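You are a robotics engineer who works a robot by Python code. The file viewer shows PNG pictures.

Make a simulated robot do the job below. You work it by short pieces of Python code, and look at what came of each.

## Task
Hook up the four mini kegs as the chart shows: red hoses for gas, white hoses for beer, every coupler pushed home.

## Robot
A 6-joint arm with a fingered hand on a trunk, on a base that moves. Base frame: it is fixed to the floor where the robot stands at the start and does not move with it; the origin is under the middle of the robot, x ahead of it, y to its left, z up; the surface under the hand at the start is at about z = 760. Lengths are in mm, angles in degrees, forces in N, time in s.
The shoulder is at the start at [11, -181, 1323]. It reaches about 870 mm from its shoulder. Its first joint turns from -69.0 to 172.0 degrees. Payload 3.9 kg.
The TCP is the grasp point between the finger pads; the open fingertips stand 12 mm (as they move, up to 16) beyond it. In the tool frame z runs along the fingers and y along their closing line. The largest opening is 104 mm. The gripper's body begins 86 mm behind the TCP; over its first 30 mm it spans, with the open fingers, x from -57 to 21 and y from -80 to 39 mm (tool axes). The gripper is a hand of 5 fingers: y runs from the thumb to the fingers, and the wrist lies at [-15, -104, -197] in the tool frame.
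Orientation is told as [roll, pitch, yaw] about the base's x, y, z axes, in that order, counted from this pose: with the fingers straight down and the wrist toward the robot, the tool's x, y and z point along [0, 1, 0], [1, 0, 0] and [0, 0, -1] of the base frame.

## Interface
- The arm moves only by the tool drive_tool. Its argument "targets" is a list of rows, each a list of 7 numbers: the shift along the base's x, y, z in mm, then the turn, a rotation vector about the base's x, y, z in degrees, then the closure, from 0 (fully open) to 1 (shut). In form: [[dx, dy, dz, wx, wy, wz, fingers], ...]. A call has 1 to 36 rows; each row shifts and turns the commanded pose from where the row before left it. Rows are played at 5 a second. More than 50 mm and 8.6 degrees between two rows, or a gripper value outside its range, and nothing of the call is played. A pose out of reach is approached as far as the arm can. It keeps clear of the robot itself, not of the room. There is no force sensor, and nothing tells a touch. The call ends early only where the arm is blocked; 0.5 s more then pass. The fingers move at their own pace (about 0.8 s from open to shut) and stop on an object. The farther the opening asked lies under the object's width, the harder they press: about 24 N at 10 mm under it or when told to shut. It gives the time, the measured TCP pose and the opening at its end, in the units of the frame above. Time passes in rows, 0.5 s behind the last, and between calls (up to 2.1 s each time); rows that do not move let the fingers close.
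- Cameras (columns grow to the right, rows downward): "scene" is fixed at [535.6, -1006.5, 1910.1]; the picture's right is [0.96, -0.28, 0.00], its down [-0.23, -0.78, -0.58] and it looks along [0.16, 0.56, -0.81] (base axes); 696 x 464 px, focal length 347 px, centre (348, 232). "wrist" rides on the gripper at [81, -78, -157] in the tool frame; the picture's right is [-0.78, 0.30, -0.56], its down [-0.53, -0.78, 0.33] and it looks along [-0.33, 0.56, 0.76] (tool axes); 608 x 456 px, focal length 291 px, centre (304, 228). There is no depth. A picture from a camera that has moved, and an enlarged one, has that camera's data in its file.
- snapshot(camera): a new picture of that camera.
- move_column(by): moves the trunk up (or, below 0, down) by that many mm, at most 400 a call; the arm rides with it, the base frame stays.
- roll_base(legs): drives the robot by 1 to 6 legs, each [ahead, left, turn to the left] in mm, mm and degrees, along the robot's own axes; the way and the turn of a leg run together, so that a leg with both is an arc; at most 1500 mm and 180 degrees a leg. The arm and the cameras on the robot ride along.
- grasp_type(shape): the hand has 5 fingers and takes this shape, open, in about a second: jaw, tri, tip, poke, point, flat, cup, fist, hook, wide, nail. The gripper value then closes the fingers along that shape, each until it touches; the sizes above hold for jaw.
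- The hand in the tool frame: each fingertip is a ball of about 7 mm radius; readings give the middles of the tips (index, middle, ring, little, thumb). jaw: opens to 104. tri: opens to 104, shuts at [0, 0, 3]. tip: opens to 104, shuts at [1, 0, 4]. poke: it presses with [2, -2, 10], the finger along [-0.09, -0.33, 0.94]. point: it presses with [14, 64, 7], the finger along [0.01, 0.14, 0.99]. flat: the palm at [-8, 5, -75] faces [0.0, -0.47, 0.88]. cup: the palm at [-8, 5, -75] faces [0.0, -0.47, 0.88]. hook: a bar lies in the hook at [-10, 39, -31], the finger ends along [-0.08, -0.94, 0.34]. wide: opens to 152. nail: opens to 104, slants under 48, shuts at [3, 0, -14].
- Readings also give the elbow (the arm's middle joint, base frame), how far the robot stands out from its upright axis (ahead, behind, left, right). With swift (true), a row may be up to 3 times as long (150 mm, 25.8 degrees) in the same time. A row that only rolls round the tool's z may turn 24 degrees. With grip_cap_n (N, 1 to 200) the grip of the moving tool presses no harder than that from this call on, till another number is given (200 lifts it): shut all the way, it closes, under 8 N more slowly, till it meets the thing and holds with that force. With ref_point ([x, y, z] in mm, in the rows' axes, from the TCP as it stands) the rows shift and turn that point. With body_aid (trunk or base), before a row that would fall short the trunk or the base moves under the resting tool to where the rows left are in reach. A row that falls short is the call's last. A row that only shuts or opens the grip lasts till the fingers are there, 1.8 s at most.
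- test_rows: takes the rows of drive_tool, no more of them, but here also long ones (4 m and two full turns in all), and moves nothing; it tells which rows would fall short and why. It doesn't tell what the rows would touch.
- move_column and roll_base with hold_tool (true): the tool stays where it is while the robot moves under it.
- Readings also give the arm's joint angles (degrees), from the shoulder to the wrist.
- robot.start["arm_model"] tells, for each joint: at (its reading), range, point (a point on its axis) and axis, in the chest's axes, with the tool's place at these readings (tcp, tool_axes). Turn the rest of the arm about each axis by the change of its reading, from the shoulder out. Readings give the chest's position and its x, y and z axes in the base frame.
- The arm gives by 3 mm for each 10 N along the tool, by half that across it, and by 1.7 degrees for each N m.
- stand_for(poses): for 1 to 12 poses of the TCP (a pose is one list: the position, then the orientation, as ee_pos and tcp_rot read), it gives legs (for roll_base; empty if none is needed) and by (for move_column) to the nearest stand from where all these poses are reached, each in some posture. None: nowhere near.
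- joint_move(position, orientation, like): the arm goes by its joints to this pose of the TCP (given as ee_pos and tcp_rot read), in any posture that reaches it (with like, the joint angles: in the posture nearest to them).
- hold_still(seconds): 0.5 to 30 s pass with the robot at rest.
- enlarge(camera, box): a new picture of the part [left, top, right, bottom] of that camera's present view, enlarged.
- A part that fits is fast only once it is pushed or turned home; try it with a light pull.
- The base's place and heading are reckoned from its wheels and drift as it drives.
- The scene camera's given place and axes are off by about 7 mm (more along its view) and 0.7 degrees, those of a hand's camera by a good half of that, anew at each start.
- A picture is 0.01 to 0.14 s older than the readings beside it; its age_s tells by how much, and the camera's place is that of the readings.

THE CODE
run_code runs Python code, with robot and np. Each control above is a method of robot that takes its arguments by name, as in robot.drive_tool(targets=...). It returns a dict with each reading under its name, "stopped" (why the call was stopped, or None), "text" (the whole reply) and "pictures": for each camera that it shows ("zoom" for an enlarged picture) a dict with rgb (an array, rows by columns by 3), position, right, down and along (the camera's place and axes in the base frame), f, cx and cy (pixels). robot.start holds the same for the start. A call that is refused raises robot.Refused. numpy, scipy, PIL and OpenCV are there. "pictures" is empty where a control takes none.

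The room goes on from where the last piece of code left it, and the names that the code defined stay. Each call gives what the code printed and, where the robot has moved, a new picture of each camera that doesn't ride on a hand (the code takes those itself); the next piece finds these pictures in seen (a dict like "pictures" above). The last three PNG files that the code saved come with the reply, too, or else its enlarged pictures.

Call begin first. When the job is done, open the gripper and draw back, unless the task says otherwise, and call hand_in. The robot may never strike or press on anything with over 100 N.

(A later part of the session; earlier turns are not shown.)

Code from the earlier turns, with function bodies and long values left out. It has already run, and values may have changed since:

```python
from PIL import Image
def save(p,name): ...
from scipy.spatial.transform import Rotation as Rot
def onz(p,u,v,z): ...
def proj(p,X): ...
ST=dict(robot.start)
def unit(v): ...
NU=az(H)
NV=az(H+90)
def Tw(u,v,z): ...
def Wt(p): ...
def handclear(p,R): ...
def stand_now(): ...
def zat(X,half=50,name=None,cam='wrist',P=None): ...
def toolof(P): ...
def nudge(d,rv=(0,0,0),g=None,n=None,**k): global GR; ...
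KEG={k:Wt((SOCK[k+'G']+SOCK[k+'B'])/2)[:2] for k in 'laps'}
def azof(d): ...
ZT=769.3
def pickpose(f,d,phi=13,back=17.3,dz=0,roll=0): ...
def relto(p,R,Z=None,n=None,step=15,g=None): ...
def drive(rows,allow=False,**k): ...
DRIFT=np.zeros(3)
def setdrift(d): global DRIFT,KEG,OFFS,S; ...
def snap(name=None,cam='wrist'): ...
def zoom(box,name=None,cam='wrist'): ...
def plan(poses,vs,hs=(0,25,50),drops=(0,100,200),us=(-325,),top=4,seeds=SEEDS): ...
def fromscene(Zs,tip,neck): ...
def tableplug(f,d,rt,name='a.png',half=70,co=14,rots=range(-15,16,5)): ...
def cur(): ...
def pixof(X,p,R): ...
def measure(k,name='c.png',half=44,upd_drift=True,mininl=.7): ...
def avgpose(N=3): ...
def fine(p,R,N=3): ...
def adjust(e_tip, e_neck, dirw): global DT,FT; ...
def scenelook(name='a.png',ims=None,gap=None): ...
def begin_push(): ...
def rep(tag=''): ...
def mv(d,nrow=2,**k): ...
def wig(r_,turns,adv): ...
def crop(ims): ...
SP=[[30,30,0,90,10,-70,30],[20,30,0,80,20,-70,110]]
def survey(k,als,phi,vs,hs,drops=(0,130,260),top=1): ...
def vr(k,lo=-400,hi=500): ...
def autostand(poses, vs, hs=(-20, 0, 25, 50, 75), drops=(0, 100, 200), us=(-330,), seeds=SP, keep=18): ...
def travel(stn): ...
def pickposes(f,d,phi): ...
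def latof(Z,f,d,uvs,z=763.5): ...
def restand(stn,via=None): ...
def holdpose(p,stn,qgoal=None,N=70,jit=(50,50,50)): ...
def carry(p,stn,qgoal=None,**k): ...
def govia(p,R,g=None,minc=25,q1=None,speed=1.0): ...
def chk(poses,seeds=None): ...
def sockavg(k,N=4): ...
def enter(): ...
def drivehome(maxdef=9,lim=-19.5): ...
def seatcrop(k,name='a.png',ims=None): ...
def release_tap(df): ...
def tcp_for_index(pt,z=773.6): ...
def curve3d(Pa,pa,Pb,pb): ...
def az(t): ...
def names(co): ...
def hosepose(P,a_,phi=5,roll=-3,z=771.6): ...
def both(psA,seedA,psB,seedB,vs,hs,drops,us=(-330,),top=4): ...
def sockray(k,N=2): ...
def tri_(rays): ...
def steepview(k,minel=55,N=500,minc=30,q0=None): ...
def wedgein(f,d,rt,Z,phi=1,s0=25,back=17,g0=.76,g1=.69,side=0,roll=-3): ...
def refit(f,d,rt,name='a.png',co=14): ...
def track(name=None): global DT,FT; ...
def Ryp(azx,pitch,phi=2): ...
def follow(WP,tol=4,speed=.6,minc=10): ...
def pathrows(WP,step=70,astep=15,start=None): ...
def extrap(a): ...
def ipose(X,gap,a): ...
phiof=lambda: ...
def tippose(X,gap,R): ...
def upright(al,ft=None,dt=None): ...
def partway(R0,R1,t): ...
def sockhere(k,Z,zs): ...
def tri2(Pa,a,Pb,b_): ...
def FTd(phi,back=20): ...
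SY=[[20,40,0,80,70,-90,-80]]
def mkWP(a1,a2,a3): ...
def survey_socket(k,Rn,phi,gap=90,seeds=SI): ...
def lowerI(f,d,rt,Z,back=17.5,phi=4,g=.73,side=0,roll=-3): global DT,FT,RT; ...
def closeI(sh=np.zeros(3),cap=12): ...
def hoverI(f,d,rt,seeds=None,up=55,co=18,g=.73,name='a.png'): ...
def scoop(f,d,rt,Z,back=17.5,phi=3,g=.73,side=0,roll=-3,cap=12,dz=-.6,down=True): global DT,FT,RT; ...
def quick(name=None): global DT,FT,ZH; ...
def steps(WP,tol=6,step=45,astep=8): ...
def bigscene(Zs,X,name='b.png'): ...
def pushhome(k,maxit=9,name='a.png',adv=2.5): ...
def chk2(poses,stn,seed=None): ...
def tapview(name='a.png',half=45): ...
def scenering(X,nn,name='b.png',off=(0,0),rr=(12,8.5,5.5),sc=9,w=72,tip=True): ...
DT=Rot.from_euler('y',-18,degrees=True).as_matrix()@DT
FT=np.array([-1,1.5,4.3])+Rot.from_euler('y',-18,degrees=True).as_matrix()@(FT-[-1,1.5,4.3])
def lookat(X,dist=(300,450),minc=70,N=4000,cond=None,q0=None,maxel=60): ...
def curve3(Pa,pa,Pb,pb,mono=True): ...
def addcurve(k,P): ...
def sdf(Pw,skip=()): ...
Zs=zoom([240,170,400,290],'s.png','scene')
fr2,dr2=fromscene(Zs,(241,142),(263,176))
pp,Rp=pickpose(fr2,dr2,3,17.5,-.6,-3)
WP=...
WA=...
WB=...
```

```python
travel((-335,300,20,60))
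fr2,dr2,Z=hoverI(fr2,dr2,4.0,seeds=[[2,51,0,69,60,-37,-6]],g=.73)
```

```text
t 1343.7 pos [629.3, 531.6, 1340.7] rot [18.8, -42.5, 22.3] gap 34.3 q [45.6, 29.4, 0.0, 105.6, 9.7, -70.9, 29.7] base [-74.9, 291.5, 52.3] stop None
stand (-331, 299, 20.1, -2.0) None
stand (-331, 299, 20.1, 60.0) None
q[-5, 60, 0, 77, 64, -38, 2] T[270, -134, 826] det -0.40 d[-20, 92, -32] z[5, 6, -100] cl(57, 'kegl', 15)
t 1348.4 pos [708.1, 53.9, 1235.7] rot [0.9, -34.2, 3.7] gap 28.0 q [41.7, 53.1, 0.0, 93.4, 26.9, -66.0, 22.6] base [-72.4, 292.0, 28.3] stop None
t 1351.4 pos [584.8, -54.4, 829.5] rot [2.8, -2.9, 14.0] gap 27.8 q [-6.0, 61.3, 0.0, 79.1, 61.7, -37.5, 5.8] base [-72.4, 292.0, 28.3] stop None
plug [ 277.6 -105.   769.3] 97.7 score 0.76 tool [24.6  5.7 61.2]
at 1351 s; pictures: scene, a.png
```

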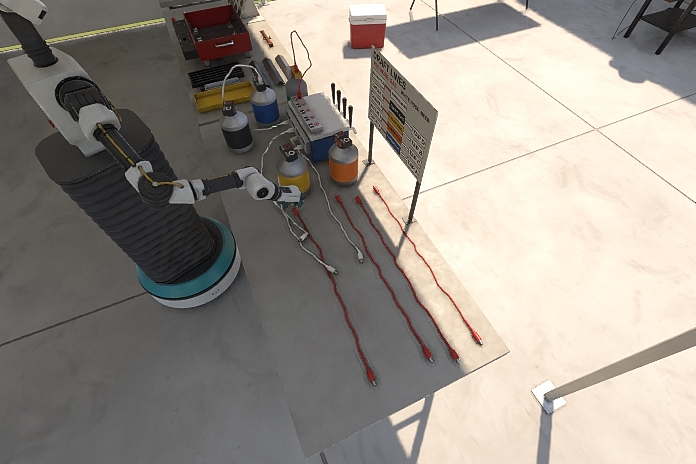

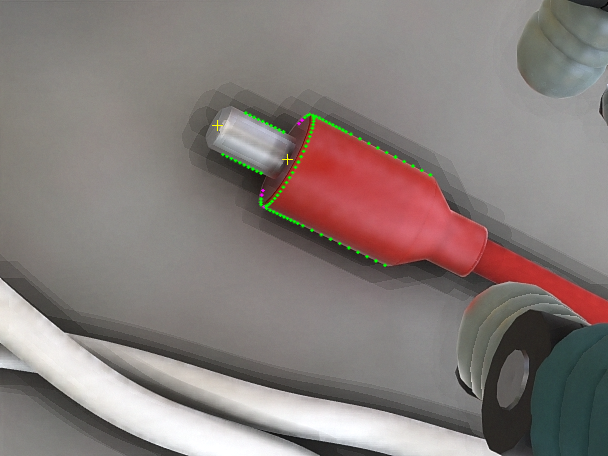

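```python
setdrift(DRIFT+NU*10+NV*2)
def firm(cap=20,lift=2):
    nudge([0,0,lift],n=2);g0=ST['finger_gap']
    for c in (15,cap):
        nudge([0,0,0],g=1.,grip_cap_n=c,n=2)
    print('gap',g0,'->',ST['finger_gap'],ST['fingertips'][0],ST['fingertips'][1],ST['fingertips'][4]);quick('b.png')
scoop(fr2,dr2,4.0,Z,g=.74,dz=-1.0)
```

```text
plug [ 276.4 -106.4  769.3] 97.8 score 0.72 tool [15.6 -2.7  6.6]
  fine [-0.9 -1.5 -2. ] [-0.1 -0.1  0. ]
z 772.9 want 772.1069143020794
gaps [17.5, 17.3, 17.3, 17.3, 17.5]
t1361.2 quick F [17.   1.6  4.5] phi 3.9 yaw 0.1 pinch [0.  1.6 3.3] score 0.71 gap 17.5
at 1361 s; pictures: scene, a.png, b.png
```

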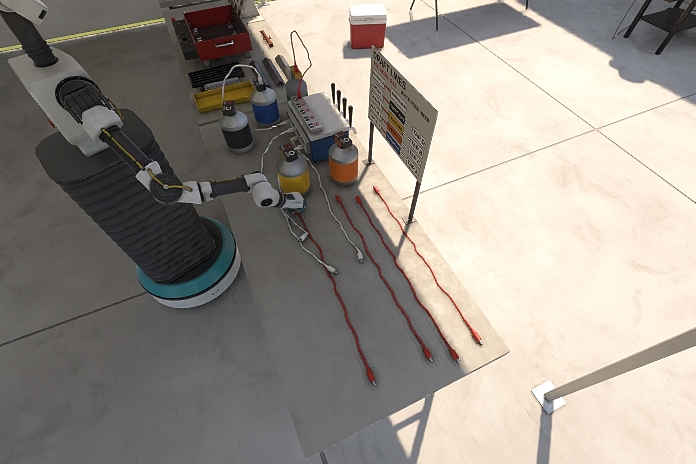

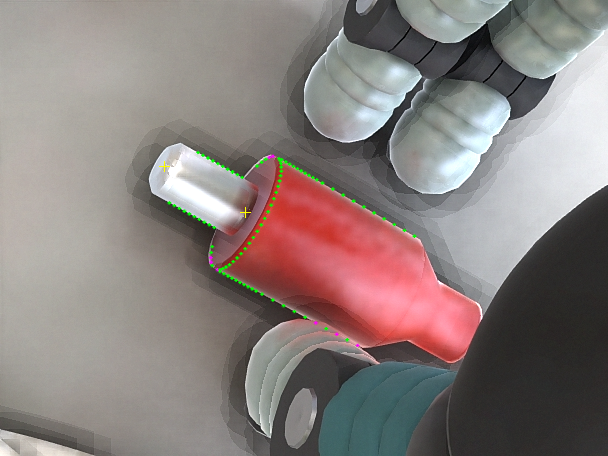

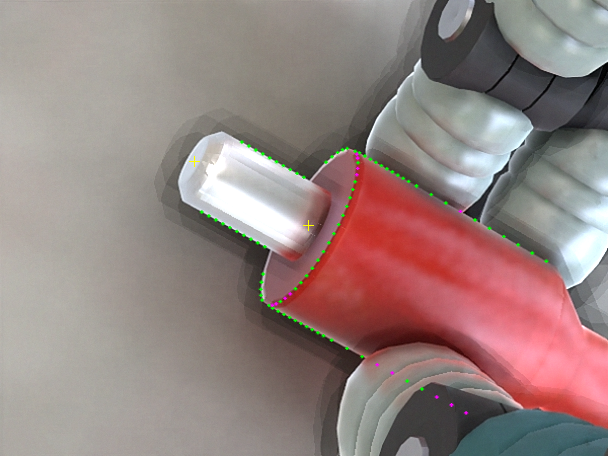

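```python
firm(22,lift=1)
nudge([0,0,4],n=2);quick('b.png')
```

```text
gap 17.5 -> 14.6 [8.9, 13.7, 3.6] [-10.5, 14.4, 2.5] [0.0, -11.7, 2.8]
t1363.4 quick F [17.1  1.   4.7] phi 3.7 yaw -1.2 pinch [0.  1.4 3.6] score 0.69 gap 14.6
t1364.2 quick F [17.   1.1  4.7] phi 3.6 yaw -1.1 pinch [0.  1.5 3.6] score 0.68 gap 14.4
at 1364 s; pictures: scene, b.png
```

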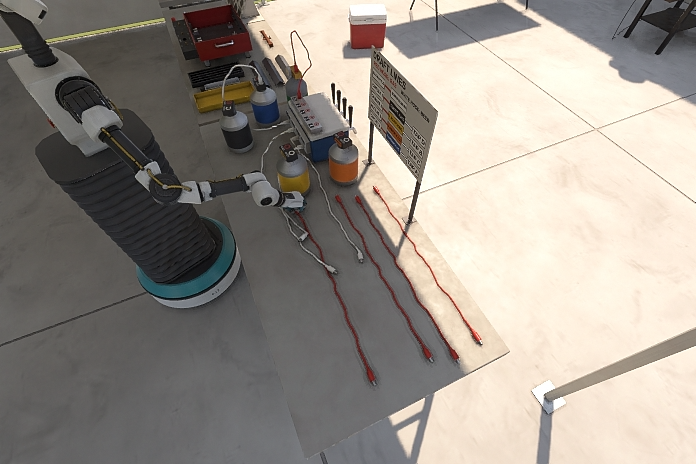

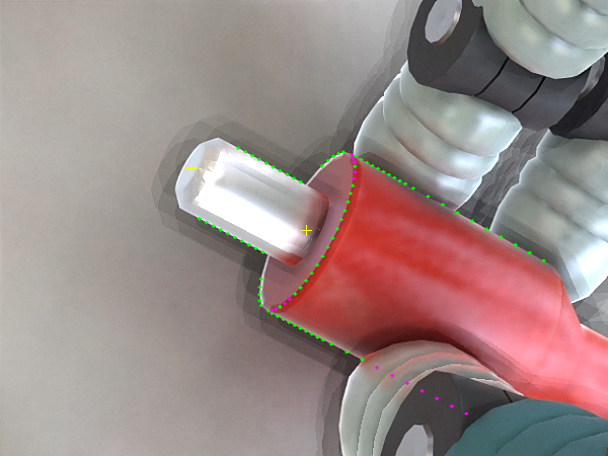

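```python
WA=[(Tw(268,-120,800),Ryp(100,0,3)),(Tw(210,-85,802),Ryp(102,0,3)),(Tw(188,10,800),Ryp(92,0,3)),(Tw(200,100,800),Ryp(90,0,3)),(Tw(213,150,800),Ryp(90,0,3))]
chk(WA)
ok=steps(WA,tol=6,step=35,astep=6);Zs=zoom([220,130,420,330],'s.png','scene')
```

```text
(array([  2.,  55.,   0.,  73.,  63., -44.,  -7.]), 32, (114, 'kegl', 15), [(44, 'kegl', 15), (62, 'table', 8)])
   (array([-21.,  64.,   0.,  92.,  57., -31.,  16.]), 16, (144, 'kegl', 15), [(40, 'kegl', 15), (64, 'table', 8)])
   (array([-18.,  47.,   0., 105.,  25., -49.,  39.]), 33, (146, 'kegl', 17), [(27, 'kegl', 15), (62, 'table', 8)])
   (array([ -4.,  25.,   0., 106.,  10., -65.,  30.]), 32, (139, 'kegl', 17), [(34, 'kegl', 16), (62, 'table', 8)])
   (array([  2.,  15.,   0., 103.,   3., -68.,  25.]), 18, (126, 'kegs', 15), [(54, 'kegl', 6), (62, 'table', 8)])
t1364.8 quick F [16.2  1.3  4.9] phi 1.7 yaw -2.1 pinch [0.  1.9 4.4] score 0.71 gap 14.3
t1365.7 quick F [15.9  1.5  4.7] phi 2.5 yaw -0.8 pinch [0.  1.7 4. ] score 0.76 gap 14.3
t1367.1 quick F [15.7  1.8  5.6] phi 2.3 yaw -1.2 pinch [0.  2.1 4.9] score 0.68 gap 14.3
t1368.5 quick F [15.9  1.5  4.9] phi 2.5 yaw -0.7 pinch [0.  1.7 4.2] score 0.73 gap 14.0
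t1369.9 quick F [16.   1.3  4.8] phi 2.1 yaw -1.1 pinch [0.  1.6 4.2] score 0.74 gap 13.9
at 1370 s; pictures: scene, t.png, s.png
```

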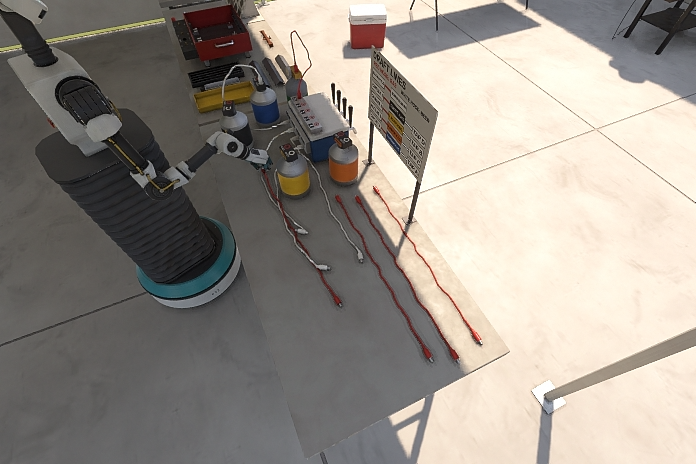

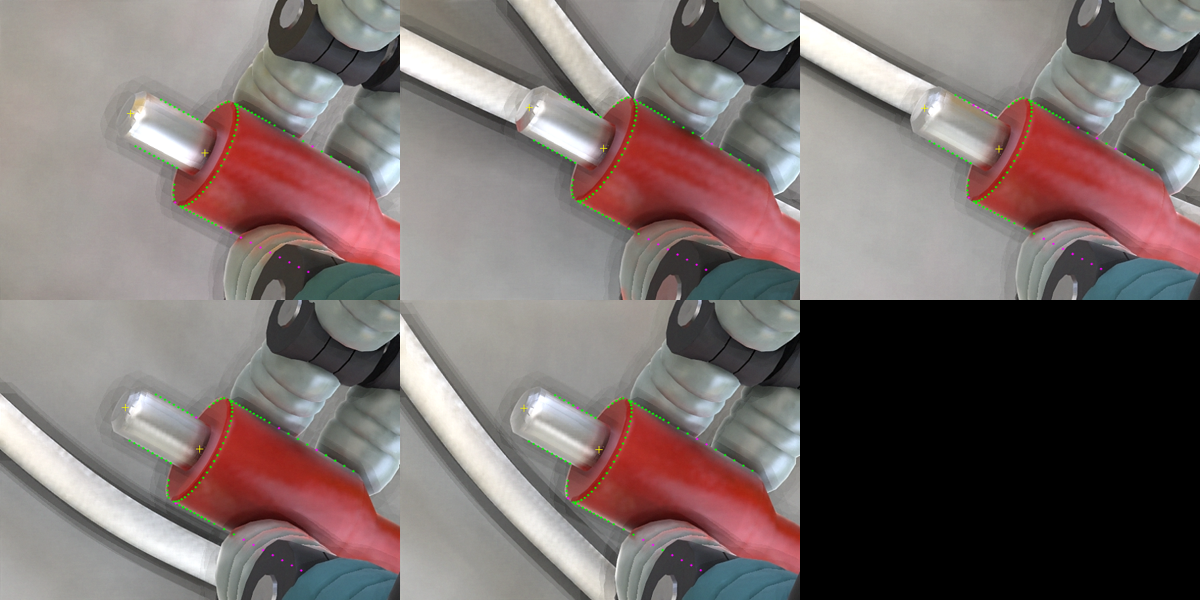

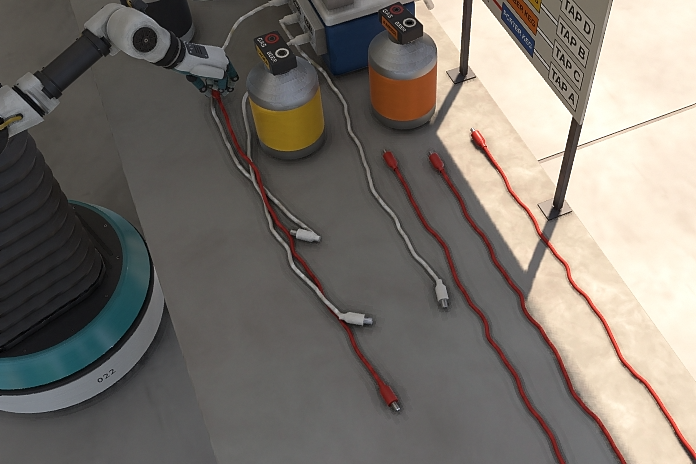

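```python
restand((-335,550,10,110));quick('b.png');print(stand_now(),Wt(cur()[0]))
WB=[(Tw(213,165,803),Ryp(140,0,3)),(Tw(218,180,812),Ryp(178,10,3)),(Tw(248,220,880),Ryp(188,40,3)),(Tw(288,280,990),Ryp(188,60,3)),(Tw(318,400,1100),Ryp(168,58,3))]
chk(WB)
```

```text
at new stand (array([  2.,  49.,   0.,  95.,  43., -56.,  17.]), 41, (54, 'kegl', 6))
stand (-334, 559, 10.0, 60.0) None
stand (-334, 559, 10.0, 110.0) None
t1378.8 quick F [16.   1.4  4.9] phi 2.3 yaw 0.4 pinch [0.  1.3 4.3] score 0.75 gap 13.9
(-334, 559, 10.0, 110.0) [215.5 158.2 798.4]
   (array([ 21.,  49.,   0.,  74.,  77., -77., -53.]), 36, (88, 'kegl', 17), [(61, 'kegl', 4), (65, 'table', 8)])
   (array([ 34.,  43.,   0.,  63.,  74., -96., -93.]), 17, (57, 'kegl', 17), [(56, 'kegl', 0), (73, 'table', 8)])
   (array([  16.,   56.,    0.,   88.,   95.,  -70., -105.]), 34, (111, 'kegl', 17), [(75, 'kegs', 15), (113, 'kegl', 1)])
   (array([  16.,   60.,    0.,  103.,   95.,  -53., -103.]), 30, (163, 'kegl', 17), [(60, 'kegs', 15), (172, 'kegl', 1)])
   (array([ 41.,  17.,   0., 115.,  34., -88., -70.]), 22, (88, 'kegs', 9), [(85, 'hw1', 15), (113, 'plpB', 9)])
at 1379 s; pictures: scene, b.png
```

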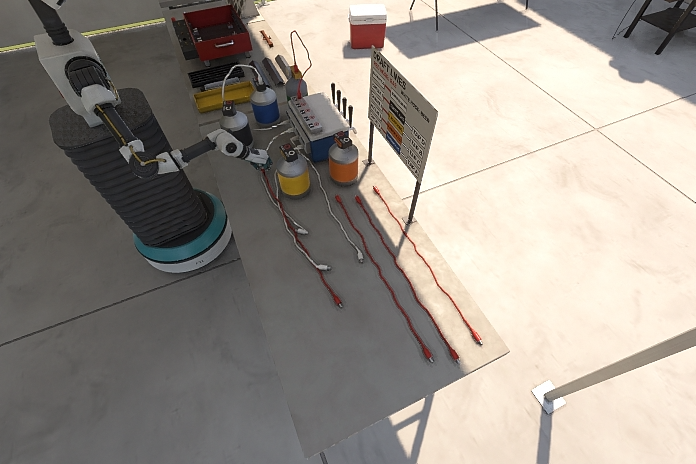

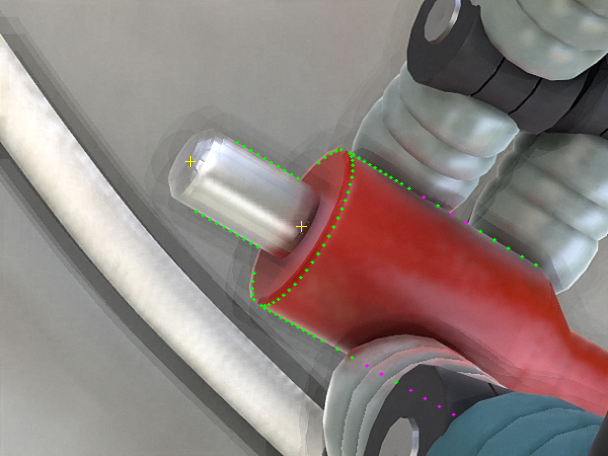

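```python
for azx,pit in ((188,75),(188,88),(200,80)):
    WB=[(Tw(213,165,803),Ryp(140,0,3)),(Tw(218,180,812),Ryp(178,10,3)),(Tw(248,200,870),Ryp(azx,pit*.6,3)),(Tw(280,230,950),Ryp(azx,pit,3)),(Tw(300,290,1050),Ryp(azx,pit,3)),(Tw(325,390,1110),Ryp(azx-12,pit,3))]
    print(azx,pit);chk(WB)
```

```text
188 75
   (array([ 21.,  49.,   0.,  74.,  77., -77., -53.]), 36, (88, 'kegl', 17), [(61, 'kegl', 4), (65, 'table', 8)])
   (array([ 34.,  43.,   0.,  63.,  74., -96., -93.]), 17, (57, 'kegl', 17), [(56, 'kegl', 0), (73, 'table', 8)])
   (array([  13.,   59.,    0.,   86.,  102.,  -64., -114.]), 31, (118, 'kegl', 17), [(94, 'kegs', 15), (98, 'kegl', 2)])
   (array([   3.,   68.,    0.,   93.,  133.,  -37., -147.]), 21, (142, 'kegl', 17), [(83, 'kegs', 15), (116, 'kegl', 7)])
   (array([  13.,   66.,    0.,  108.,  103.,  -36., -112.]), 14, (184, 'kegl', 17), [(88, 'kegs', 5), (190, 'kegp', 9)])
   (array([ 31.,  27.,   0., 118.,  45., -66., -82.]), 20, (123, 'kegs', 11), [(86, 'kegs', 12), (97, 'hw1', 15)])
188 88
   (array([ 21.,  49.,   0.,  74.,  77., -77., -53.]), 36, (88, 'kegl', 17), [(61, 'kegl', 4), (65, 'table', 8)])
   (array([ 34.,  43.,   0.,  63.,  74., -96., -93.]), 17, (57, 'kegl', 17), [(56, 'kegl', 0), (73, 'table', 8)])
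   (array([   6.,   62.,    0.,   87.,  111.,  -54., -124.]), 28, (120, 'kegl', 17), [(94, 'kegs', 15), (103, 'kegl', 2)])
   None
200 80
   (array([ 21.,  49.,   0.,  74.,  77., -77., -53.]), 36, (88, 'kegl', 17), [(61, 'kegl', 4), (65, 'table', 8)])
   (array([ 34.,  43.,   0.,  63.,  74., -96., -93.]), 17, (57, 'kegl', 17), [(56, 'kegl', 0), (73, 'table', 8)])
   (array([  21.,   55.,    0.,   75.,  104.,  -79., -130.]), 34, (98, 'kegl', 17), [(86, 'kegl', 2), (100, 'kegs', 14)])
   (array([  13.,   61.,    0.,   79.,  135.,  -59., -160.]), 8, (107, 'kegl', 17), [(87, 'kegs', 15), (101, 'kegl', 7)])
   (array([  20.,   63.,    0.,   95.,  123.,  -52., -138.]), 27, (143, 'kegl', 17), [(87, 'kegs', 15), (154, 'kegl', 12)])
   (array([ 29.,  38.,   0., 114.,  69., -55., -96.]), 24, (148, 'kegs', 12), [(91, 'kegs', 12), (107, 'hw1', 15)])
at 1379 s; pictures: none, as the robot has not moved
```

```python
azx,pit=190,76
WB=[(Tw(213,165,803),Ryp(140,0,3)),(Tw(218,180,812),Ryp(180,10,3)),(Tw(248,200,865),Ryp(azx,pit*.62,3)),(Tw(280,240,945),Ryp(azx,pit,3)),(Tw(300,290,1040),Ryp(azx,pit,3))]
ok=steps(WB,tol=6,step=45,astep=8.4);Zs=zoom([200,80,400,280],'s.png','scene')
```

```text
t1380.6 quick F [15.7  2.1  5.3] phi 1.6 yaw 2.4 pinch [0.  1.5 4.8] score 0.7 gap 14.0
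t1384.2 quick F [15.7  2.1  4.8] phi -1.8 yaw 1.1 pinch [0.  1.8 5.3] score 0.65 gap 13.0
t1385.8 quick F [17.   3.1  3.8] phi -3.0 yaw 7.1 pinch [0.  0.9 4.7] score 0.73 gap 13.1
t1390.1 quick F [10.9 -0.5 -0.3] phi -1.4 yaw 6.9 pinch [ 0.  -1.8 -0. ] score 0.3 gap 10.0
Traceback (most recent call last):
  File "code334", line 3, in <module>
    ok=steps(WB,tol=6,step=45,astep=8.4);Zs=zoom([200,80,400,280],'s.png','scene')
  File "code272", line 6, in steps
    a0=phiof();drive(pathrows([w_],step=step,astep=astep));quick('t.png');ims.append(np.asarray(Image.open('t.png').resize((400,300))))
                                                           ~~~~~^^^^^^^^^
  File "code271", line 20, in quick
    if q<.45: raise Halt('poor in-hand fit')
              ^^^^^^^^^^^^^^^^^^^^^^^^^^^^^^
Halt: poor in-hand fit
at 1390 s; pictures: scene, t.png
```

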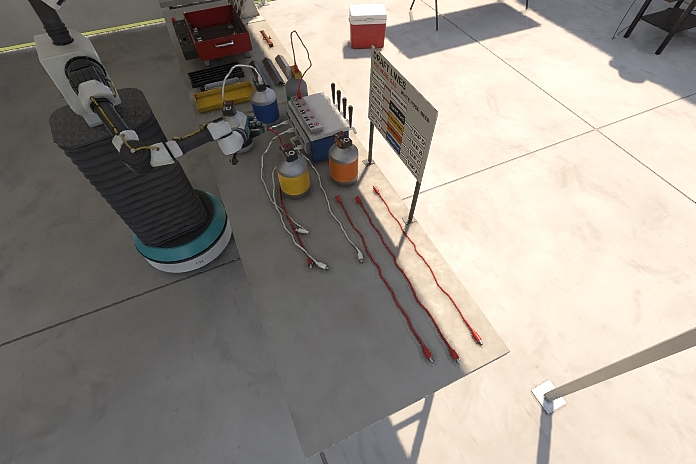

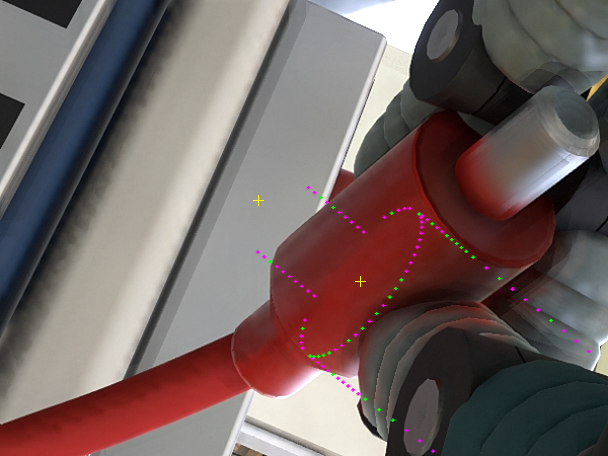

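```python
Zs=zoom([220,100,340,200],'s.png','scene')
drive(pathrows([WB[2],WB[1],(Tw(215,170,800),Ryp(150,0,3))],step=45,astep=8.4));print(ST['finger_gap'],ST['fingertips'])
Z=zat(cur()[0],70,'a.png');save(snap(),'w.png')
```

```text
0.0 [[7.6, 7.8, 5.2], [-9.7, -7.1, -2.0], [-25.2, -4.4, -66.2], [-36.3, -5.3, -71.4], [0.0, 6.3, -1.3]]
at 1395 s; pictures: scene, s.png, a.png, w.png
```

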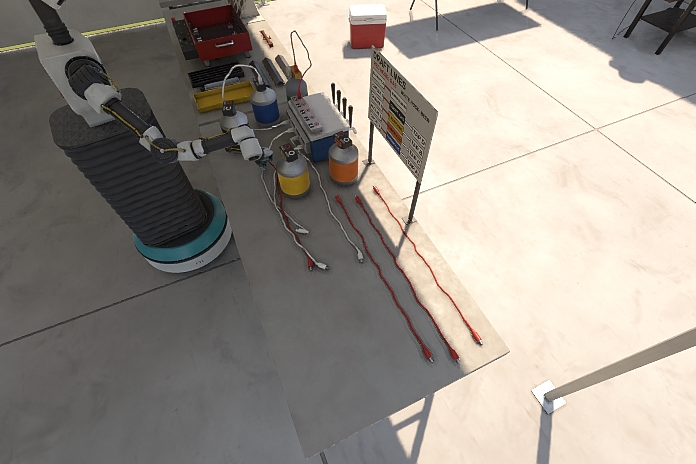

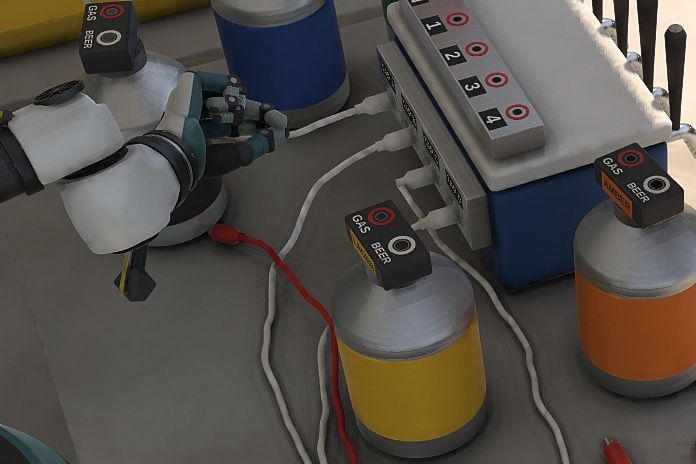

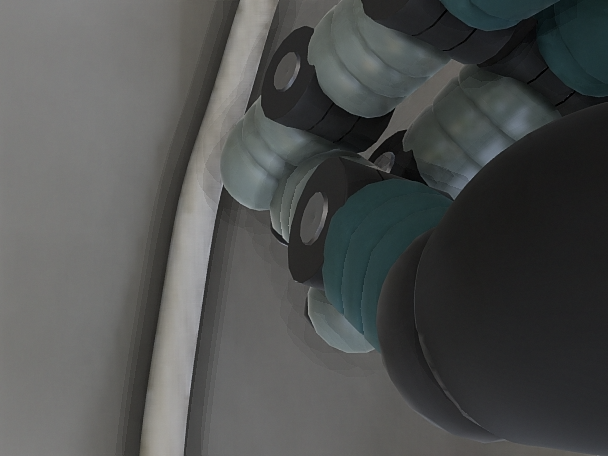

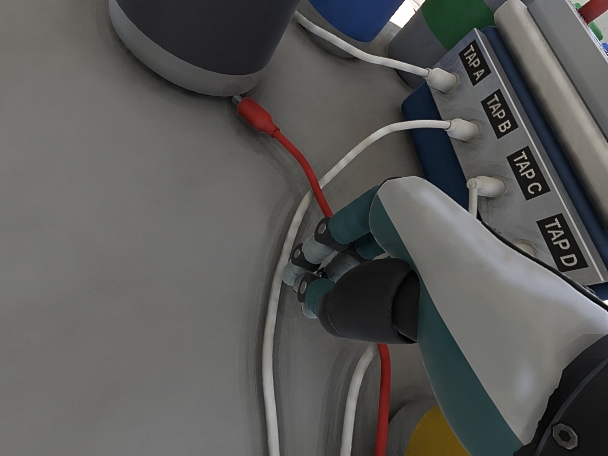

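```python
nudge([0,0,25],g=.73,n=2)
W=snap();t_=onz(W,236,99,ZT);nk=onz(W,276,131,ZT);d=unit(t_-nk);print(Wt(t_),Wt(nk),azof(d),np.linalg.norm(t_-nk))
Zs=zoom([220,100,340,200],'s.png','scene')
```

```text
[205.6 370.4 769.3] [246.1 343.4 769.3] 146.4 48.656851049750195
at 1397 s; pictures: scene, s.png
```

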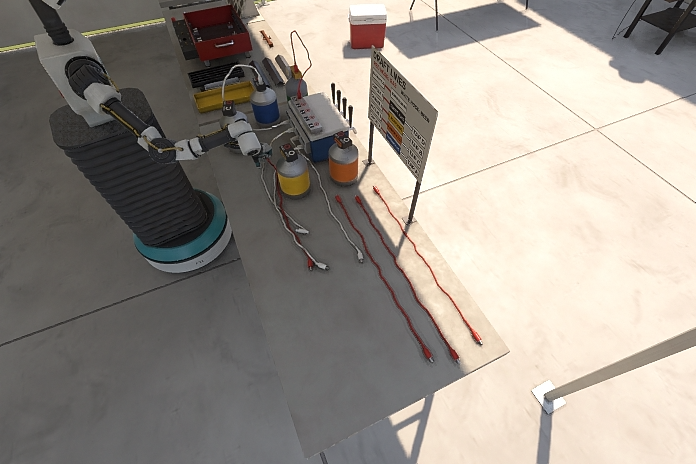

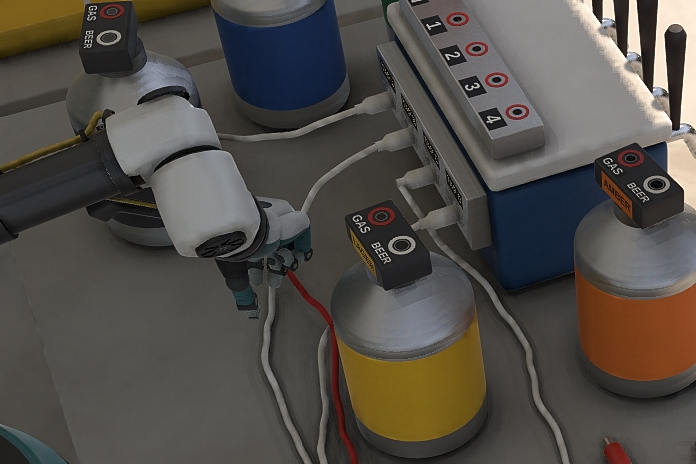

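```python
f0,d0=fromscene(Zs,(209,231),(245,239))
Z=zat(f0,70,'w.png')
pp,Rp=pickpose(f0,d0,3,17.5,-.6,-3);print(KEG);chk([(pp+[0,0,40]-d0*15,Rp),(pp,Rp)])
o_=onz(Zs,300,290,765);print(Wt(o_),Wt(onz(Zs,268,252,765)),Wt(onz(Zs,325,318,765)))
```

```text
scene plug [211.8 333.  769.3] 138.0 42
{'l': array([329.5,   9.7]), 'a': array([557. , -10.2]), 'p': array([358.6, 530.9]), 's': array([178.9, 401.4])}
   (array([ 21.,  33.,   0.,  91.,  59., -78., -35.]), 35, (57, 'kegs', 15), [(19, 'kegs', 5), (73, 'table', 8)])
   (array([ 18.,  30.,   0.,  89.,  57., -74., -38.]), 39, (41, 'kegs', 15), [(4, 'kegs', 5), (33, 'table', 8)])
[268.  216.4 765. ] [254.4 285.4 765. ] [279.1 166.6 765. ]
at 1397 s; pictures: w.png
```

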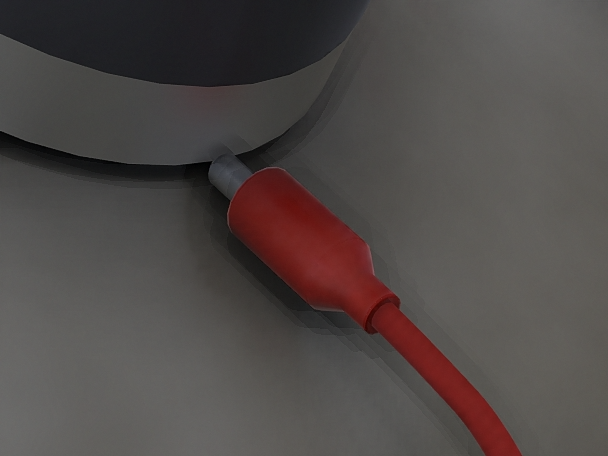

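```python
f0,d0,Z=tableplug(f0,d0,4.0,'a.png')
Ph=onz(Z,*proj(Z,f0-d0*62),765);
im=zat(f0-d0*50,70,'w.png');print(proj(im,Ph))
pp,Rp=hosepose(Ph,azof(d0)-8);chk([(pp+[0,0,40],Rp),(pp,Rp)]);print(Wt(pp),Wt(cur()[0]))
```

```text
plug [199.3 342.1 769.3] az 138.6 contrast 0.8 score 0.49 free-fit z 762.9 tilt -3.1
[341.2 266.7]
   (array([ 22.,  33.,   0.,  89.,  56., -75., -29.]), 38, (56, 'kegs', 15), [(38, 'kegs', 5), (72, 'table', 8)])
   (array([ 22.,  30.,   0.,  83.,  55., -71., -34.]), 41, (48, 'kegs', 15), [(32, 'table', 8), (38, 'kegs', 5)])
[248.2 304.2 771.6] [215.1 171.1 823.7]
at 1397 s; pictures: a.png, w.png
```

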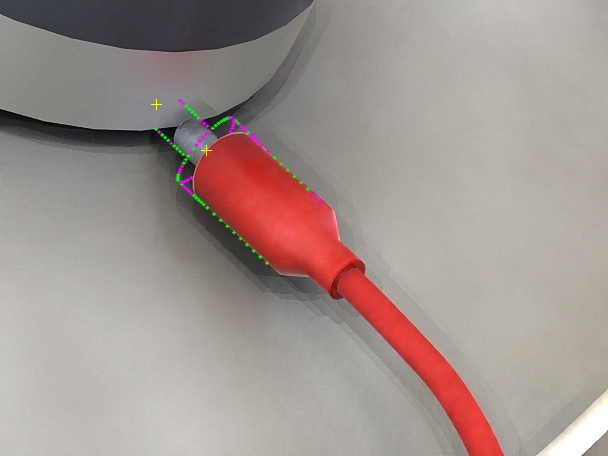

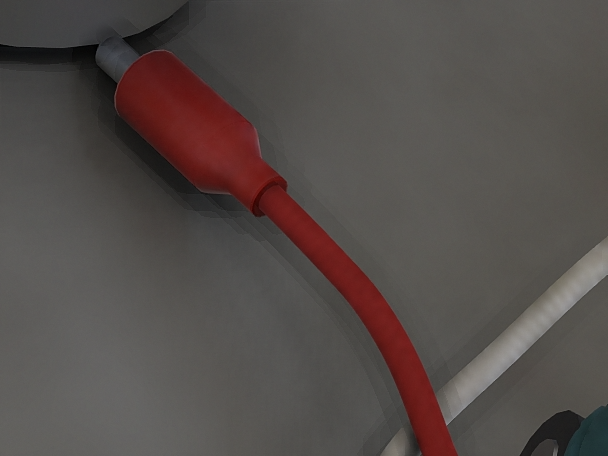

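```python
Ph=onz(im,333,266,768);pp,Rp=hosepose(Ph,130,z=773.5)
relto(pp+[0,0,45],Rp,g=.78,step=25);Z=zat(Ph,70,'a.png');print(Wt(toolof(Z)[0]),proj(Z,Ph))
relto(pp,Rp,Z,step=12);nudge([0,0,0],g=1.,grip_cap_n=10);print(ST['finger_gap'])
nudge([0,0,8],n=2);nudge(Tw(213,252,0)-Tw(*Wt(pp)[:2],0)+[0,0,4],n=5);print(ST['finger_gap'])
nudge([0,0,0],g=.75);nudge([0,0,40],n=2)
W=snap();save(W,'w.png')
```

```text
[246.3 301.9 819.8] [294.2 235. ]
0.1
0.1
at 1406 s; pictures: scene, a.png, w.png
```

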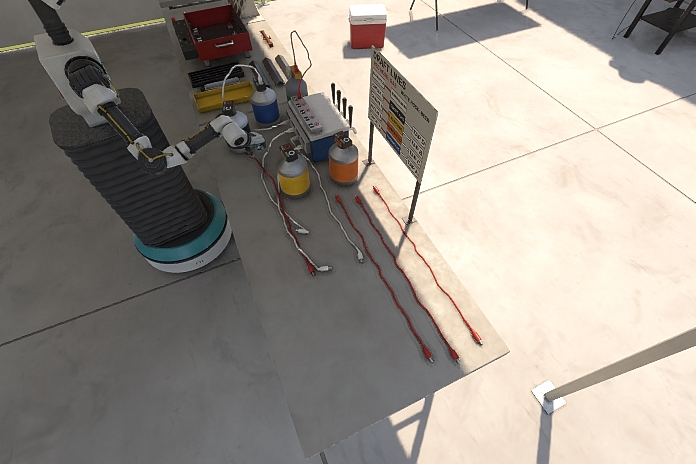

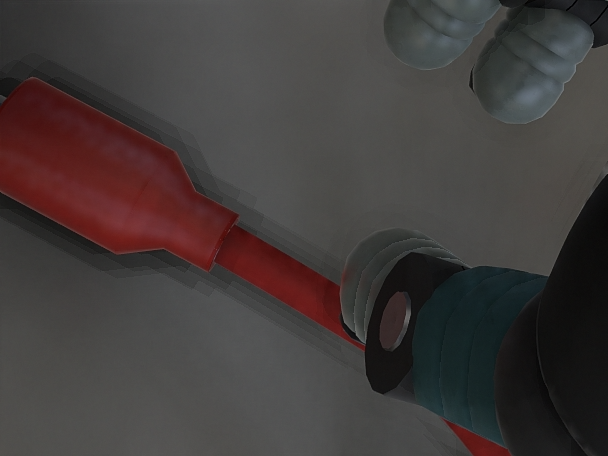

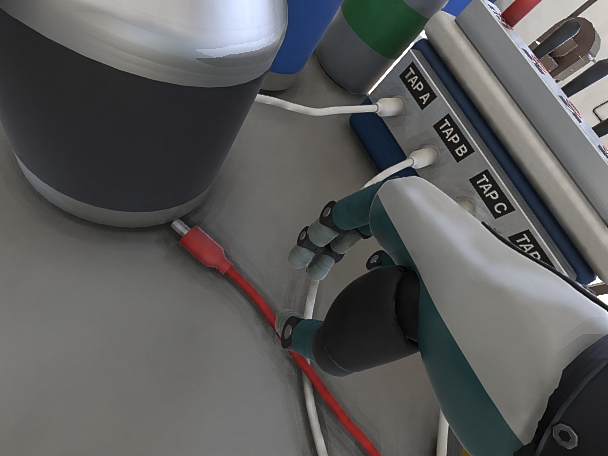

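```python
f0,d0=fromscene(W,(175,224),(229,268))
f0,d0,Z=refit(f0,d0,4.0,'a.png',co=6)
for back in (17.5,28):
    pp,Rp=pickpose(f0,d0,3,back,-.6,-3);chk([(pp+[0,0,25]-d0*5,Rp),(pp,Rp)])
print(Wt(onz(W,100,226,762)),Wt(onz(W,180,219,762)),Wt(onz(W,40,200,762)),KEG['s'])
```

```text
scene plug [178.7 327.4 769.3] 118.0 51
plug [179.  327.6 769.2] 115.8 score 0.75 tool [72.7 20.3 62.1]
   (array([  4.,  35.,   0., 108.,  43., -66.,  -5.]), 30, (56, 'kegs', 15), [(6, 'kegs', 5), (58, 'table', 8)])
   (array([  3.,  32.,   0., 105.,  41., -64.,  -8.]), 33, (52, 'kegs', 15), [(1, 'kegs', 5), (33, 'table', 8)])
   (array([  4.,  36.,   0., 106.,  45., -65.,  -6.]), 32, (60, 'kegs', 15), [(17, 'kegs', 5), (58, 'table', 8)])
   (array([  4.,  33.,   0., 104.,  43., -63.,  -9.]), 34, (56, 'kegs', 15), [(12, 'kegs', 5), (33, 'table', 8)])
[129.6 352.1 762. ] [180.3 344.  762. ] [104.4 378.2 762. ] [178.9 401.4]
at 1406 s; pictures: a.png
```

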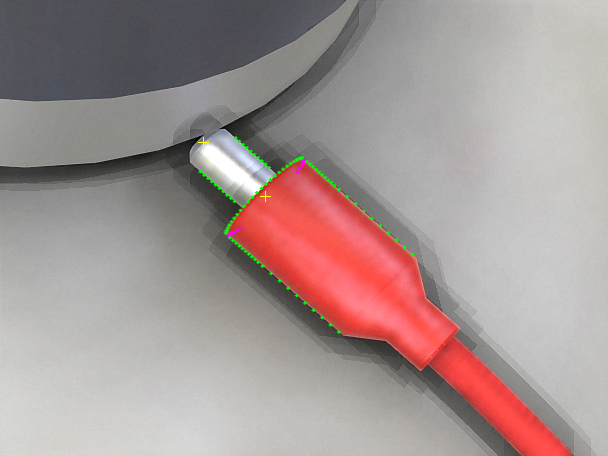

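```python
setdrift(DRIFT+NU*(-13)+NV*7)
pp,Rp=pickpose(f0,d0,3,18.5,-.6,-3);chk([(pp+[0,0,20],Rp),(pp,Rp)])
scoop(f0,d0,4.0,Z,g=.74,dz=-1.0,back=18.5)
```

```text
(array([  3.,  34.,   0., 108.,  42., -65.,  -5.]), 30, (51, 'kegs', 15), [(13, 'kegs', 5), (53, 'table', 8)])
   (array([  3.,  32.,   0., 105.,  41., -64.,  -8.]), 33, (49, 'kegs', 15), [(13, 'kegs', 5), (33, 'table', 8)])
plug [178.6 327.1 769.2] 115.9 score 0.75 tool [17.3 -1.5  6.8]
  fine [-1.5 -1.  -2.6] [ 0.  -0.   0.2]
z 772.5 want 772.1069143020794
gaps [10.8, 10.8, 10.8, 10.8, 10.8]
t1414.9 quick F [17.3 -1.5  4.7] phi 4.9 yaw -1.4 pinch [ 0.  -1.1  3.2] score 0.67 gap 10.8
at 1415 s; pictures: scene, a.png, b.png
```

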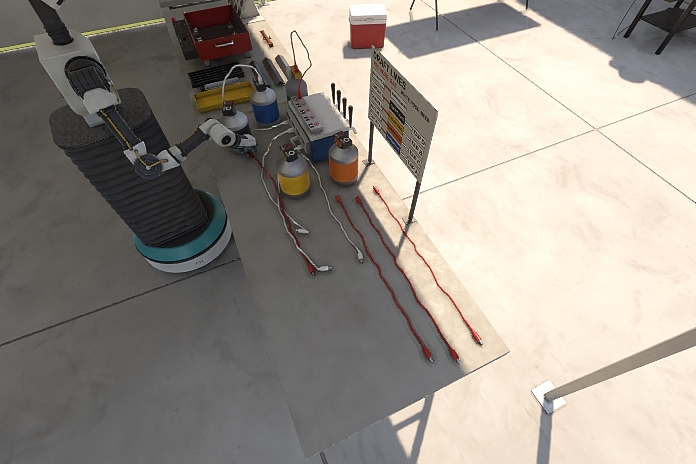

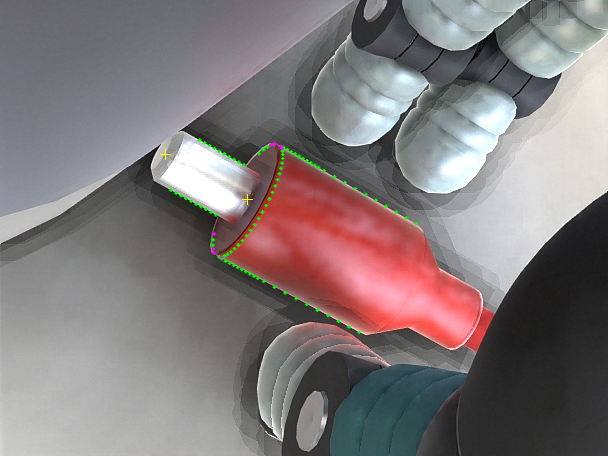

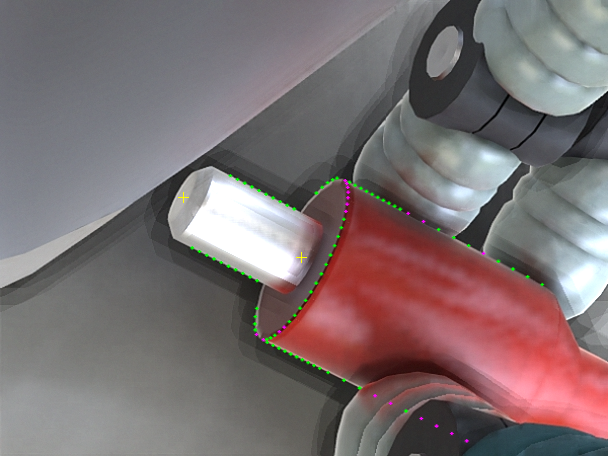

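```python
print(ST['fingertips'])
p,R=cur();nudge(Tw(180,275,0)-Tw(*Wt(p)[:2],0)+[0,0,1],n=3);quick('b.png')
def latch(total=40,step=10,zm=769.6,low=(-9.,0,3.3),sgn=1):
    global FT,DT
    ims=[];low=np.array(low)
    for i in range(int(round(total/step))):
        p,R=cur();pm=p+R@low;ax=unit([R[0,1],R[1,1],0])*sgn
        drive([[0,0,float(zm-pm[2])/2,*map(float,ax*step/2),1.]]*2,ref_point=[float(a) for a in R@low])
        p,R=cur();quick('t.png');ims.append(np.asarray(Image.open('t.png').resize((400,300))))
        print('   hand tilt',round(np.degrees(np.arcsin(R[2,0])),1),'plug tilt',round(np.degrees(np.arcsin((R@DT)[2])),1),'low z',round((p+R@low)[2],1),ST['fingertips'][0],ST['fingertips'][1],ST['fingertips'][4])
    while len(ims)%3: ims.append(ims[0]*0)
    Image.fromarray(np.vstack([np.hstack(ims[i:i+3]) for i in range(0,len(ims),3)])).save('t.png')
p,R=cur();ax=unit([R[0,1],R[1,1],0]);chk([(p+[0,0,3],Rot.from_rotvec(ax*np.radians(a)).as_matrix()@R) for a in (20,40)])
latch(40,10)
```

```text
[[9.3, 11.9, 4.5], [-8.0, 11.2, 4.2], [-25.2, -4.8, -65.0], [-36.7, -5.9, -70.3], [-0.6, -14.2, 2.9]]
t1415.9 quick F [16.9 -1.8  4.8] phi 6.1 yaw -1.9 pinch [ 0.  -1.2  3. ] score 0.62 gap 10.8
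   (array([  5.,  46.,   0.,  93.,  78., -60., -14.]), 44, (114, 'kegs', 15), [(33, 'table', 11), (60, 'kegs', 9)])
   (array([ 15.,  45.,   0.,  72.,  98., -72., -23.]), 41, (83, 'kegl', 17), [(12, 'table', 11), (71, 'kegs', 9)])
t1416.8 quick F [16.9 -2.   4.8] phi 2.5 yaw -4.0 pinch [ 0.  -0.8  4.1] score 0.69 gap 10.8
   hand tilt 13.2 plug tilt 10.4 low z 769.6 [9.3, 11.9, 4.5] [-9.1, 13.0, 3.9] [-0.6, -14.2, 2.9]
t1417.7 quick F [16.6 -1.9  5.4] phi 5.2 yaw -3.4 pinch [ 0.  -0.9  3.9] score 0.72 gap 10.3
   hand tilt 22.9 plug tilt 17.5 low z 770.0 [9.3, 11.9, 4.5] [-8.5, 12.3, 4.2] [-0.9, -15.5, 2.8]
t1418.4 quick F [18.3 -1.8  6.5] phi 5.8 yaw -3.3 pinch [ 0.  -0.8  4.7] score 0.56 gap 9.9
   hand tilt 33.0 plug tilt 26.9 low z 769.2 [9.3, 11.9, 4.5] [-8.5, 12.3, 4.2] [-0.7, -14.2, 2.7]
t1419.3 quick F [16.7 -1.5  8.3] phi 12.7 yaw -3.8 pinch [ 0.  -0.4  4.5] score 0.71 gap 9.8
   hand tilt 42.8 plug tilt 29.9 low z 769.9 [9.3, 11.9, 4.5] [-9.4, 11.0, 2.5] [-0.5, -14.5, 2.4]
at 1420 s; pictures: scene, b.png, t.png
```

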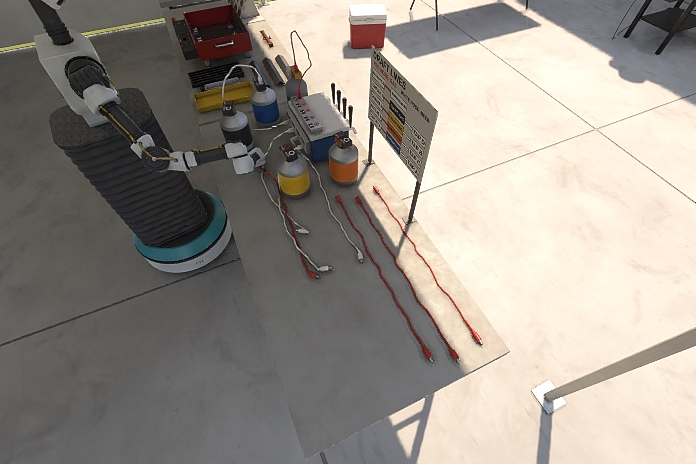

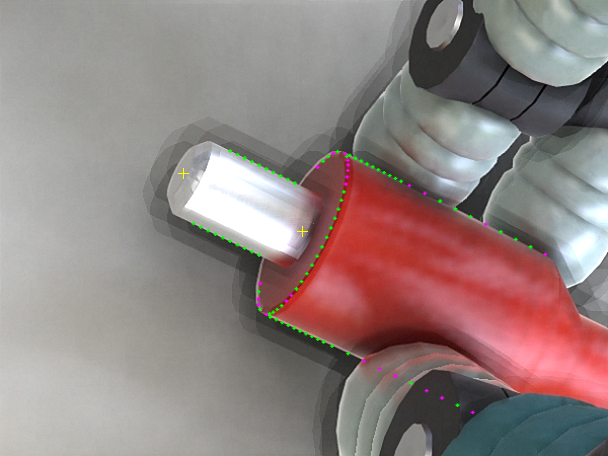

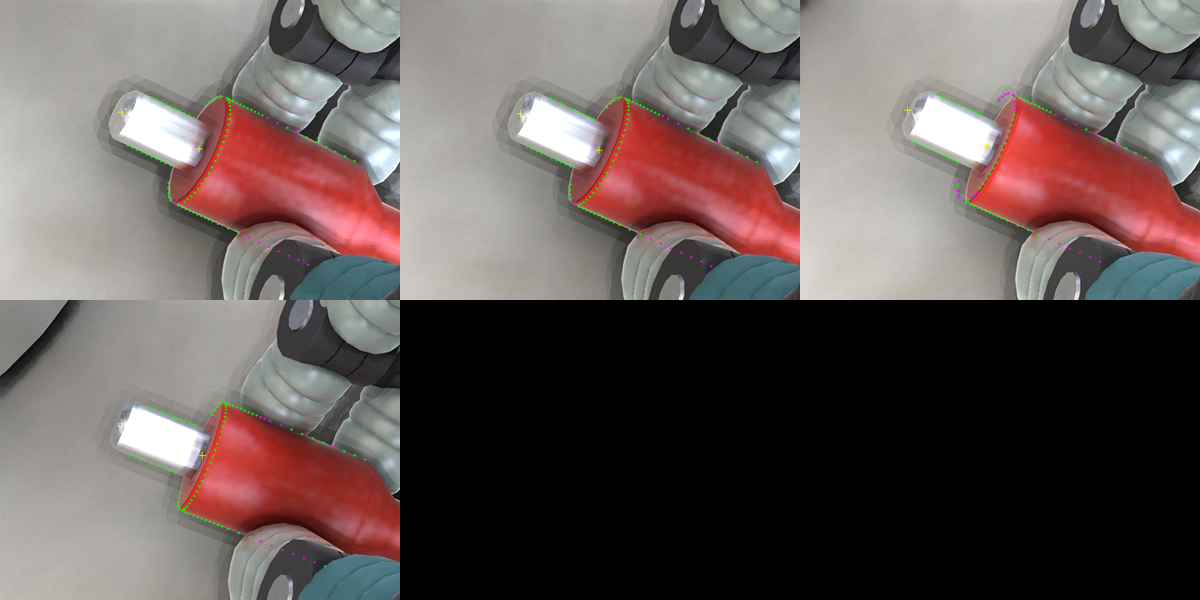

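```python
latch(4,4,zm=767.8)
latch(3,3,zm=767.2)
save(snap(),'w.png');print(handclear(*cur()))
```

```text
t1422.6 quick F [16.6 -1.2 11.3] phi 19.4 yaw -3.6 pinch [ 0.  -0.1  5.5] score 0.7 gap 9.7
   hand tilt 47.1 plug tilt 27.5 low z 769.1 [9.3, 11.9, 4.5] [-9.6, 11.7, 4.6] [-0.5, -14.5, 2.4]
t1424.8 quick F [15.9 -1.7 14.3] phi 25.4 yaw -4.3 pinch [ 0.  -0.4  6.8] score 0.66 gap 9.9
   hand tilt 50.0 plug tilt 24.3 low z 766.7 [8.4, 11.6, 4.0] [-7.2, 12.1, 3.9] [-0.5, -14.7, 3.3]
[(1, 'table', 11), (66, 'kegl', 0), (81, 'kegs', 9)]
at 1426 s; pictures: scene, t.png, w.png
```

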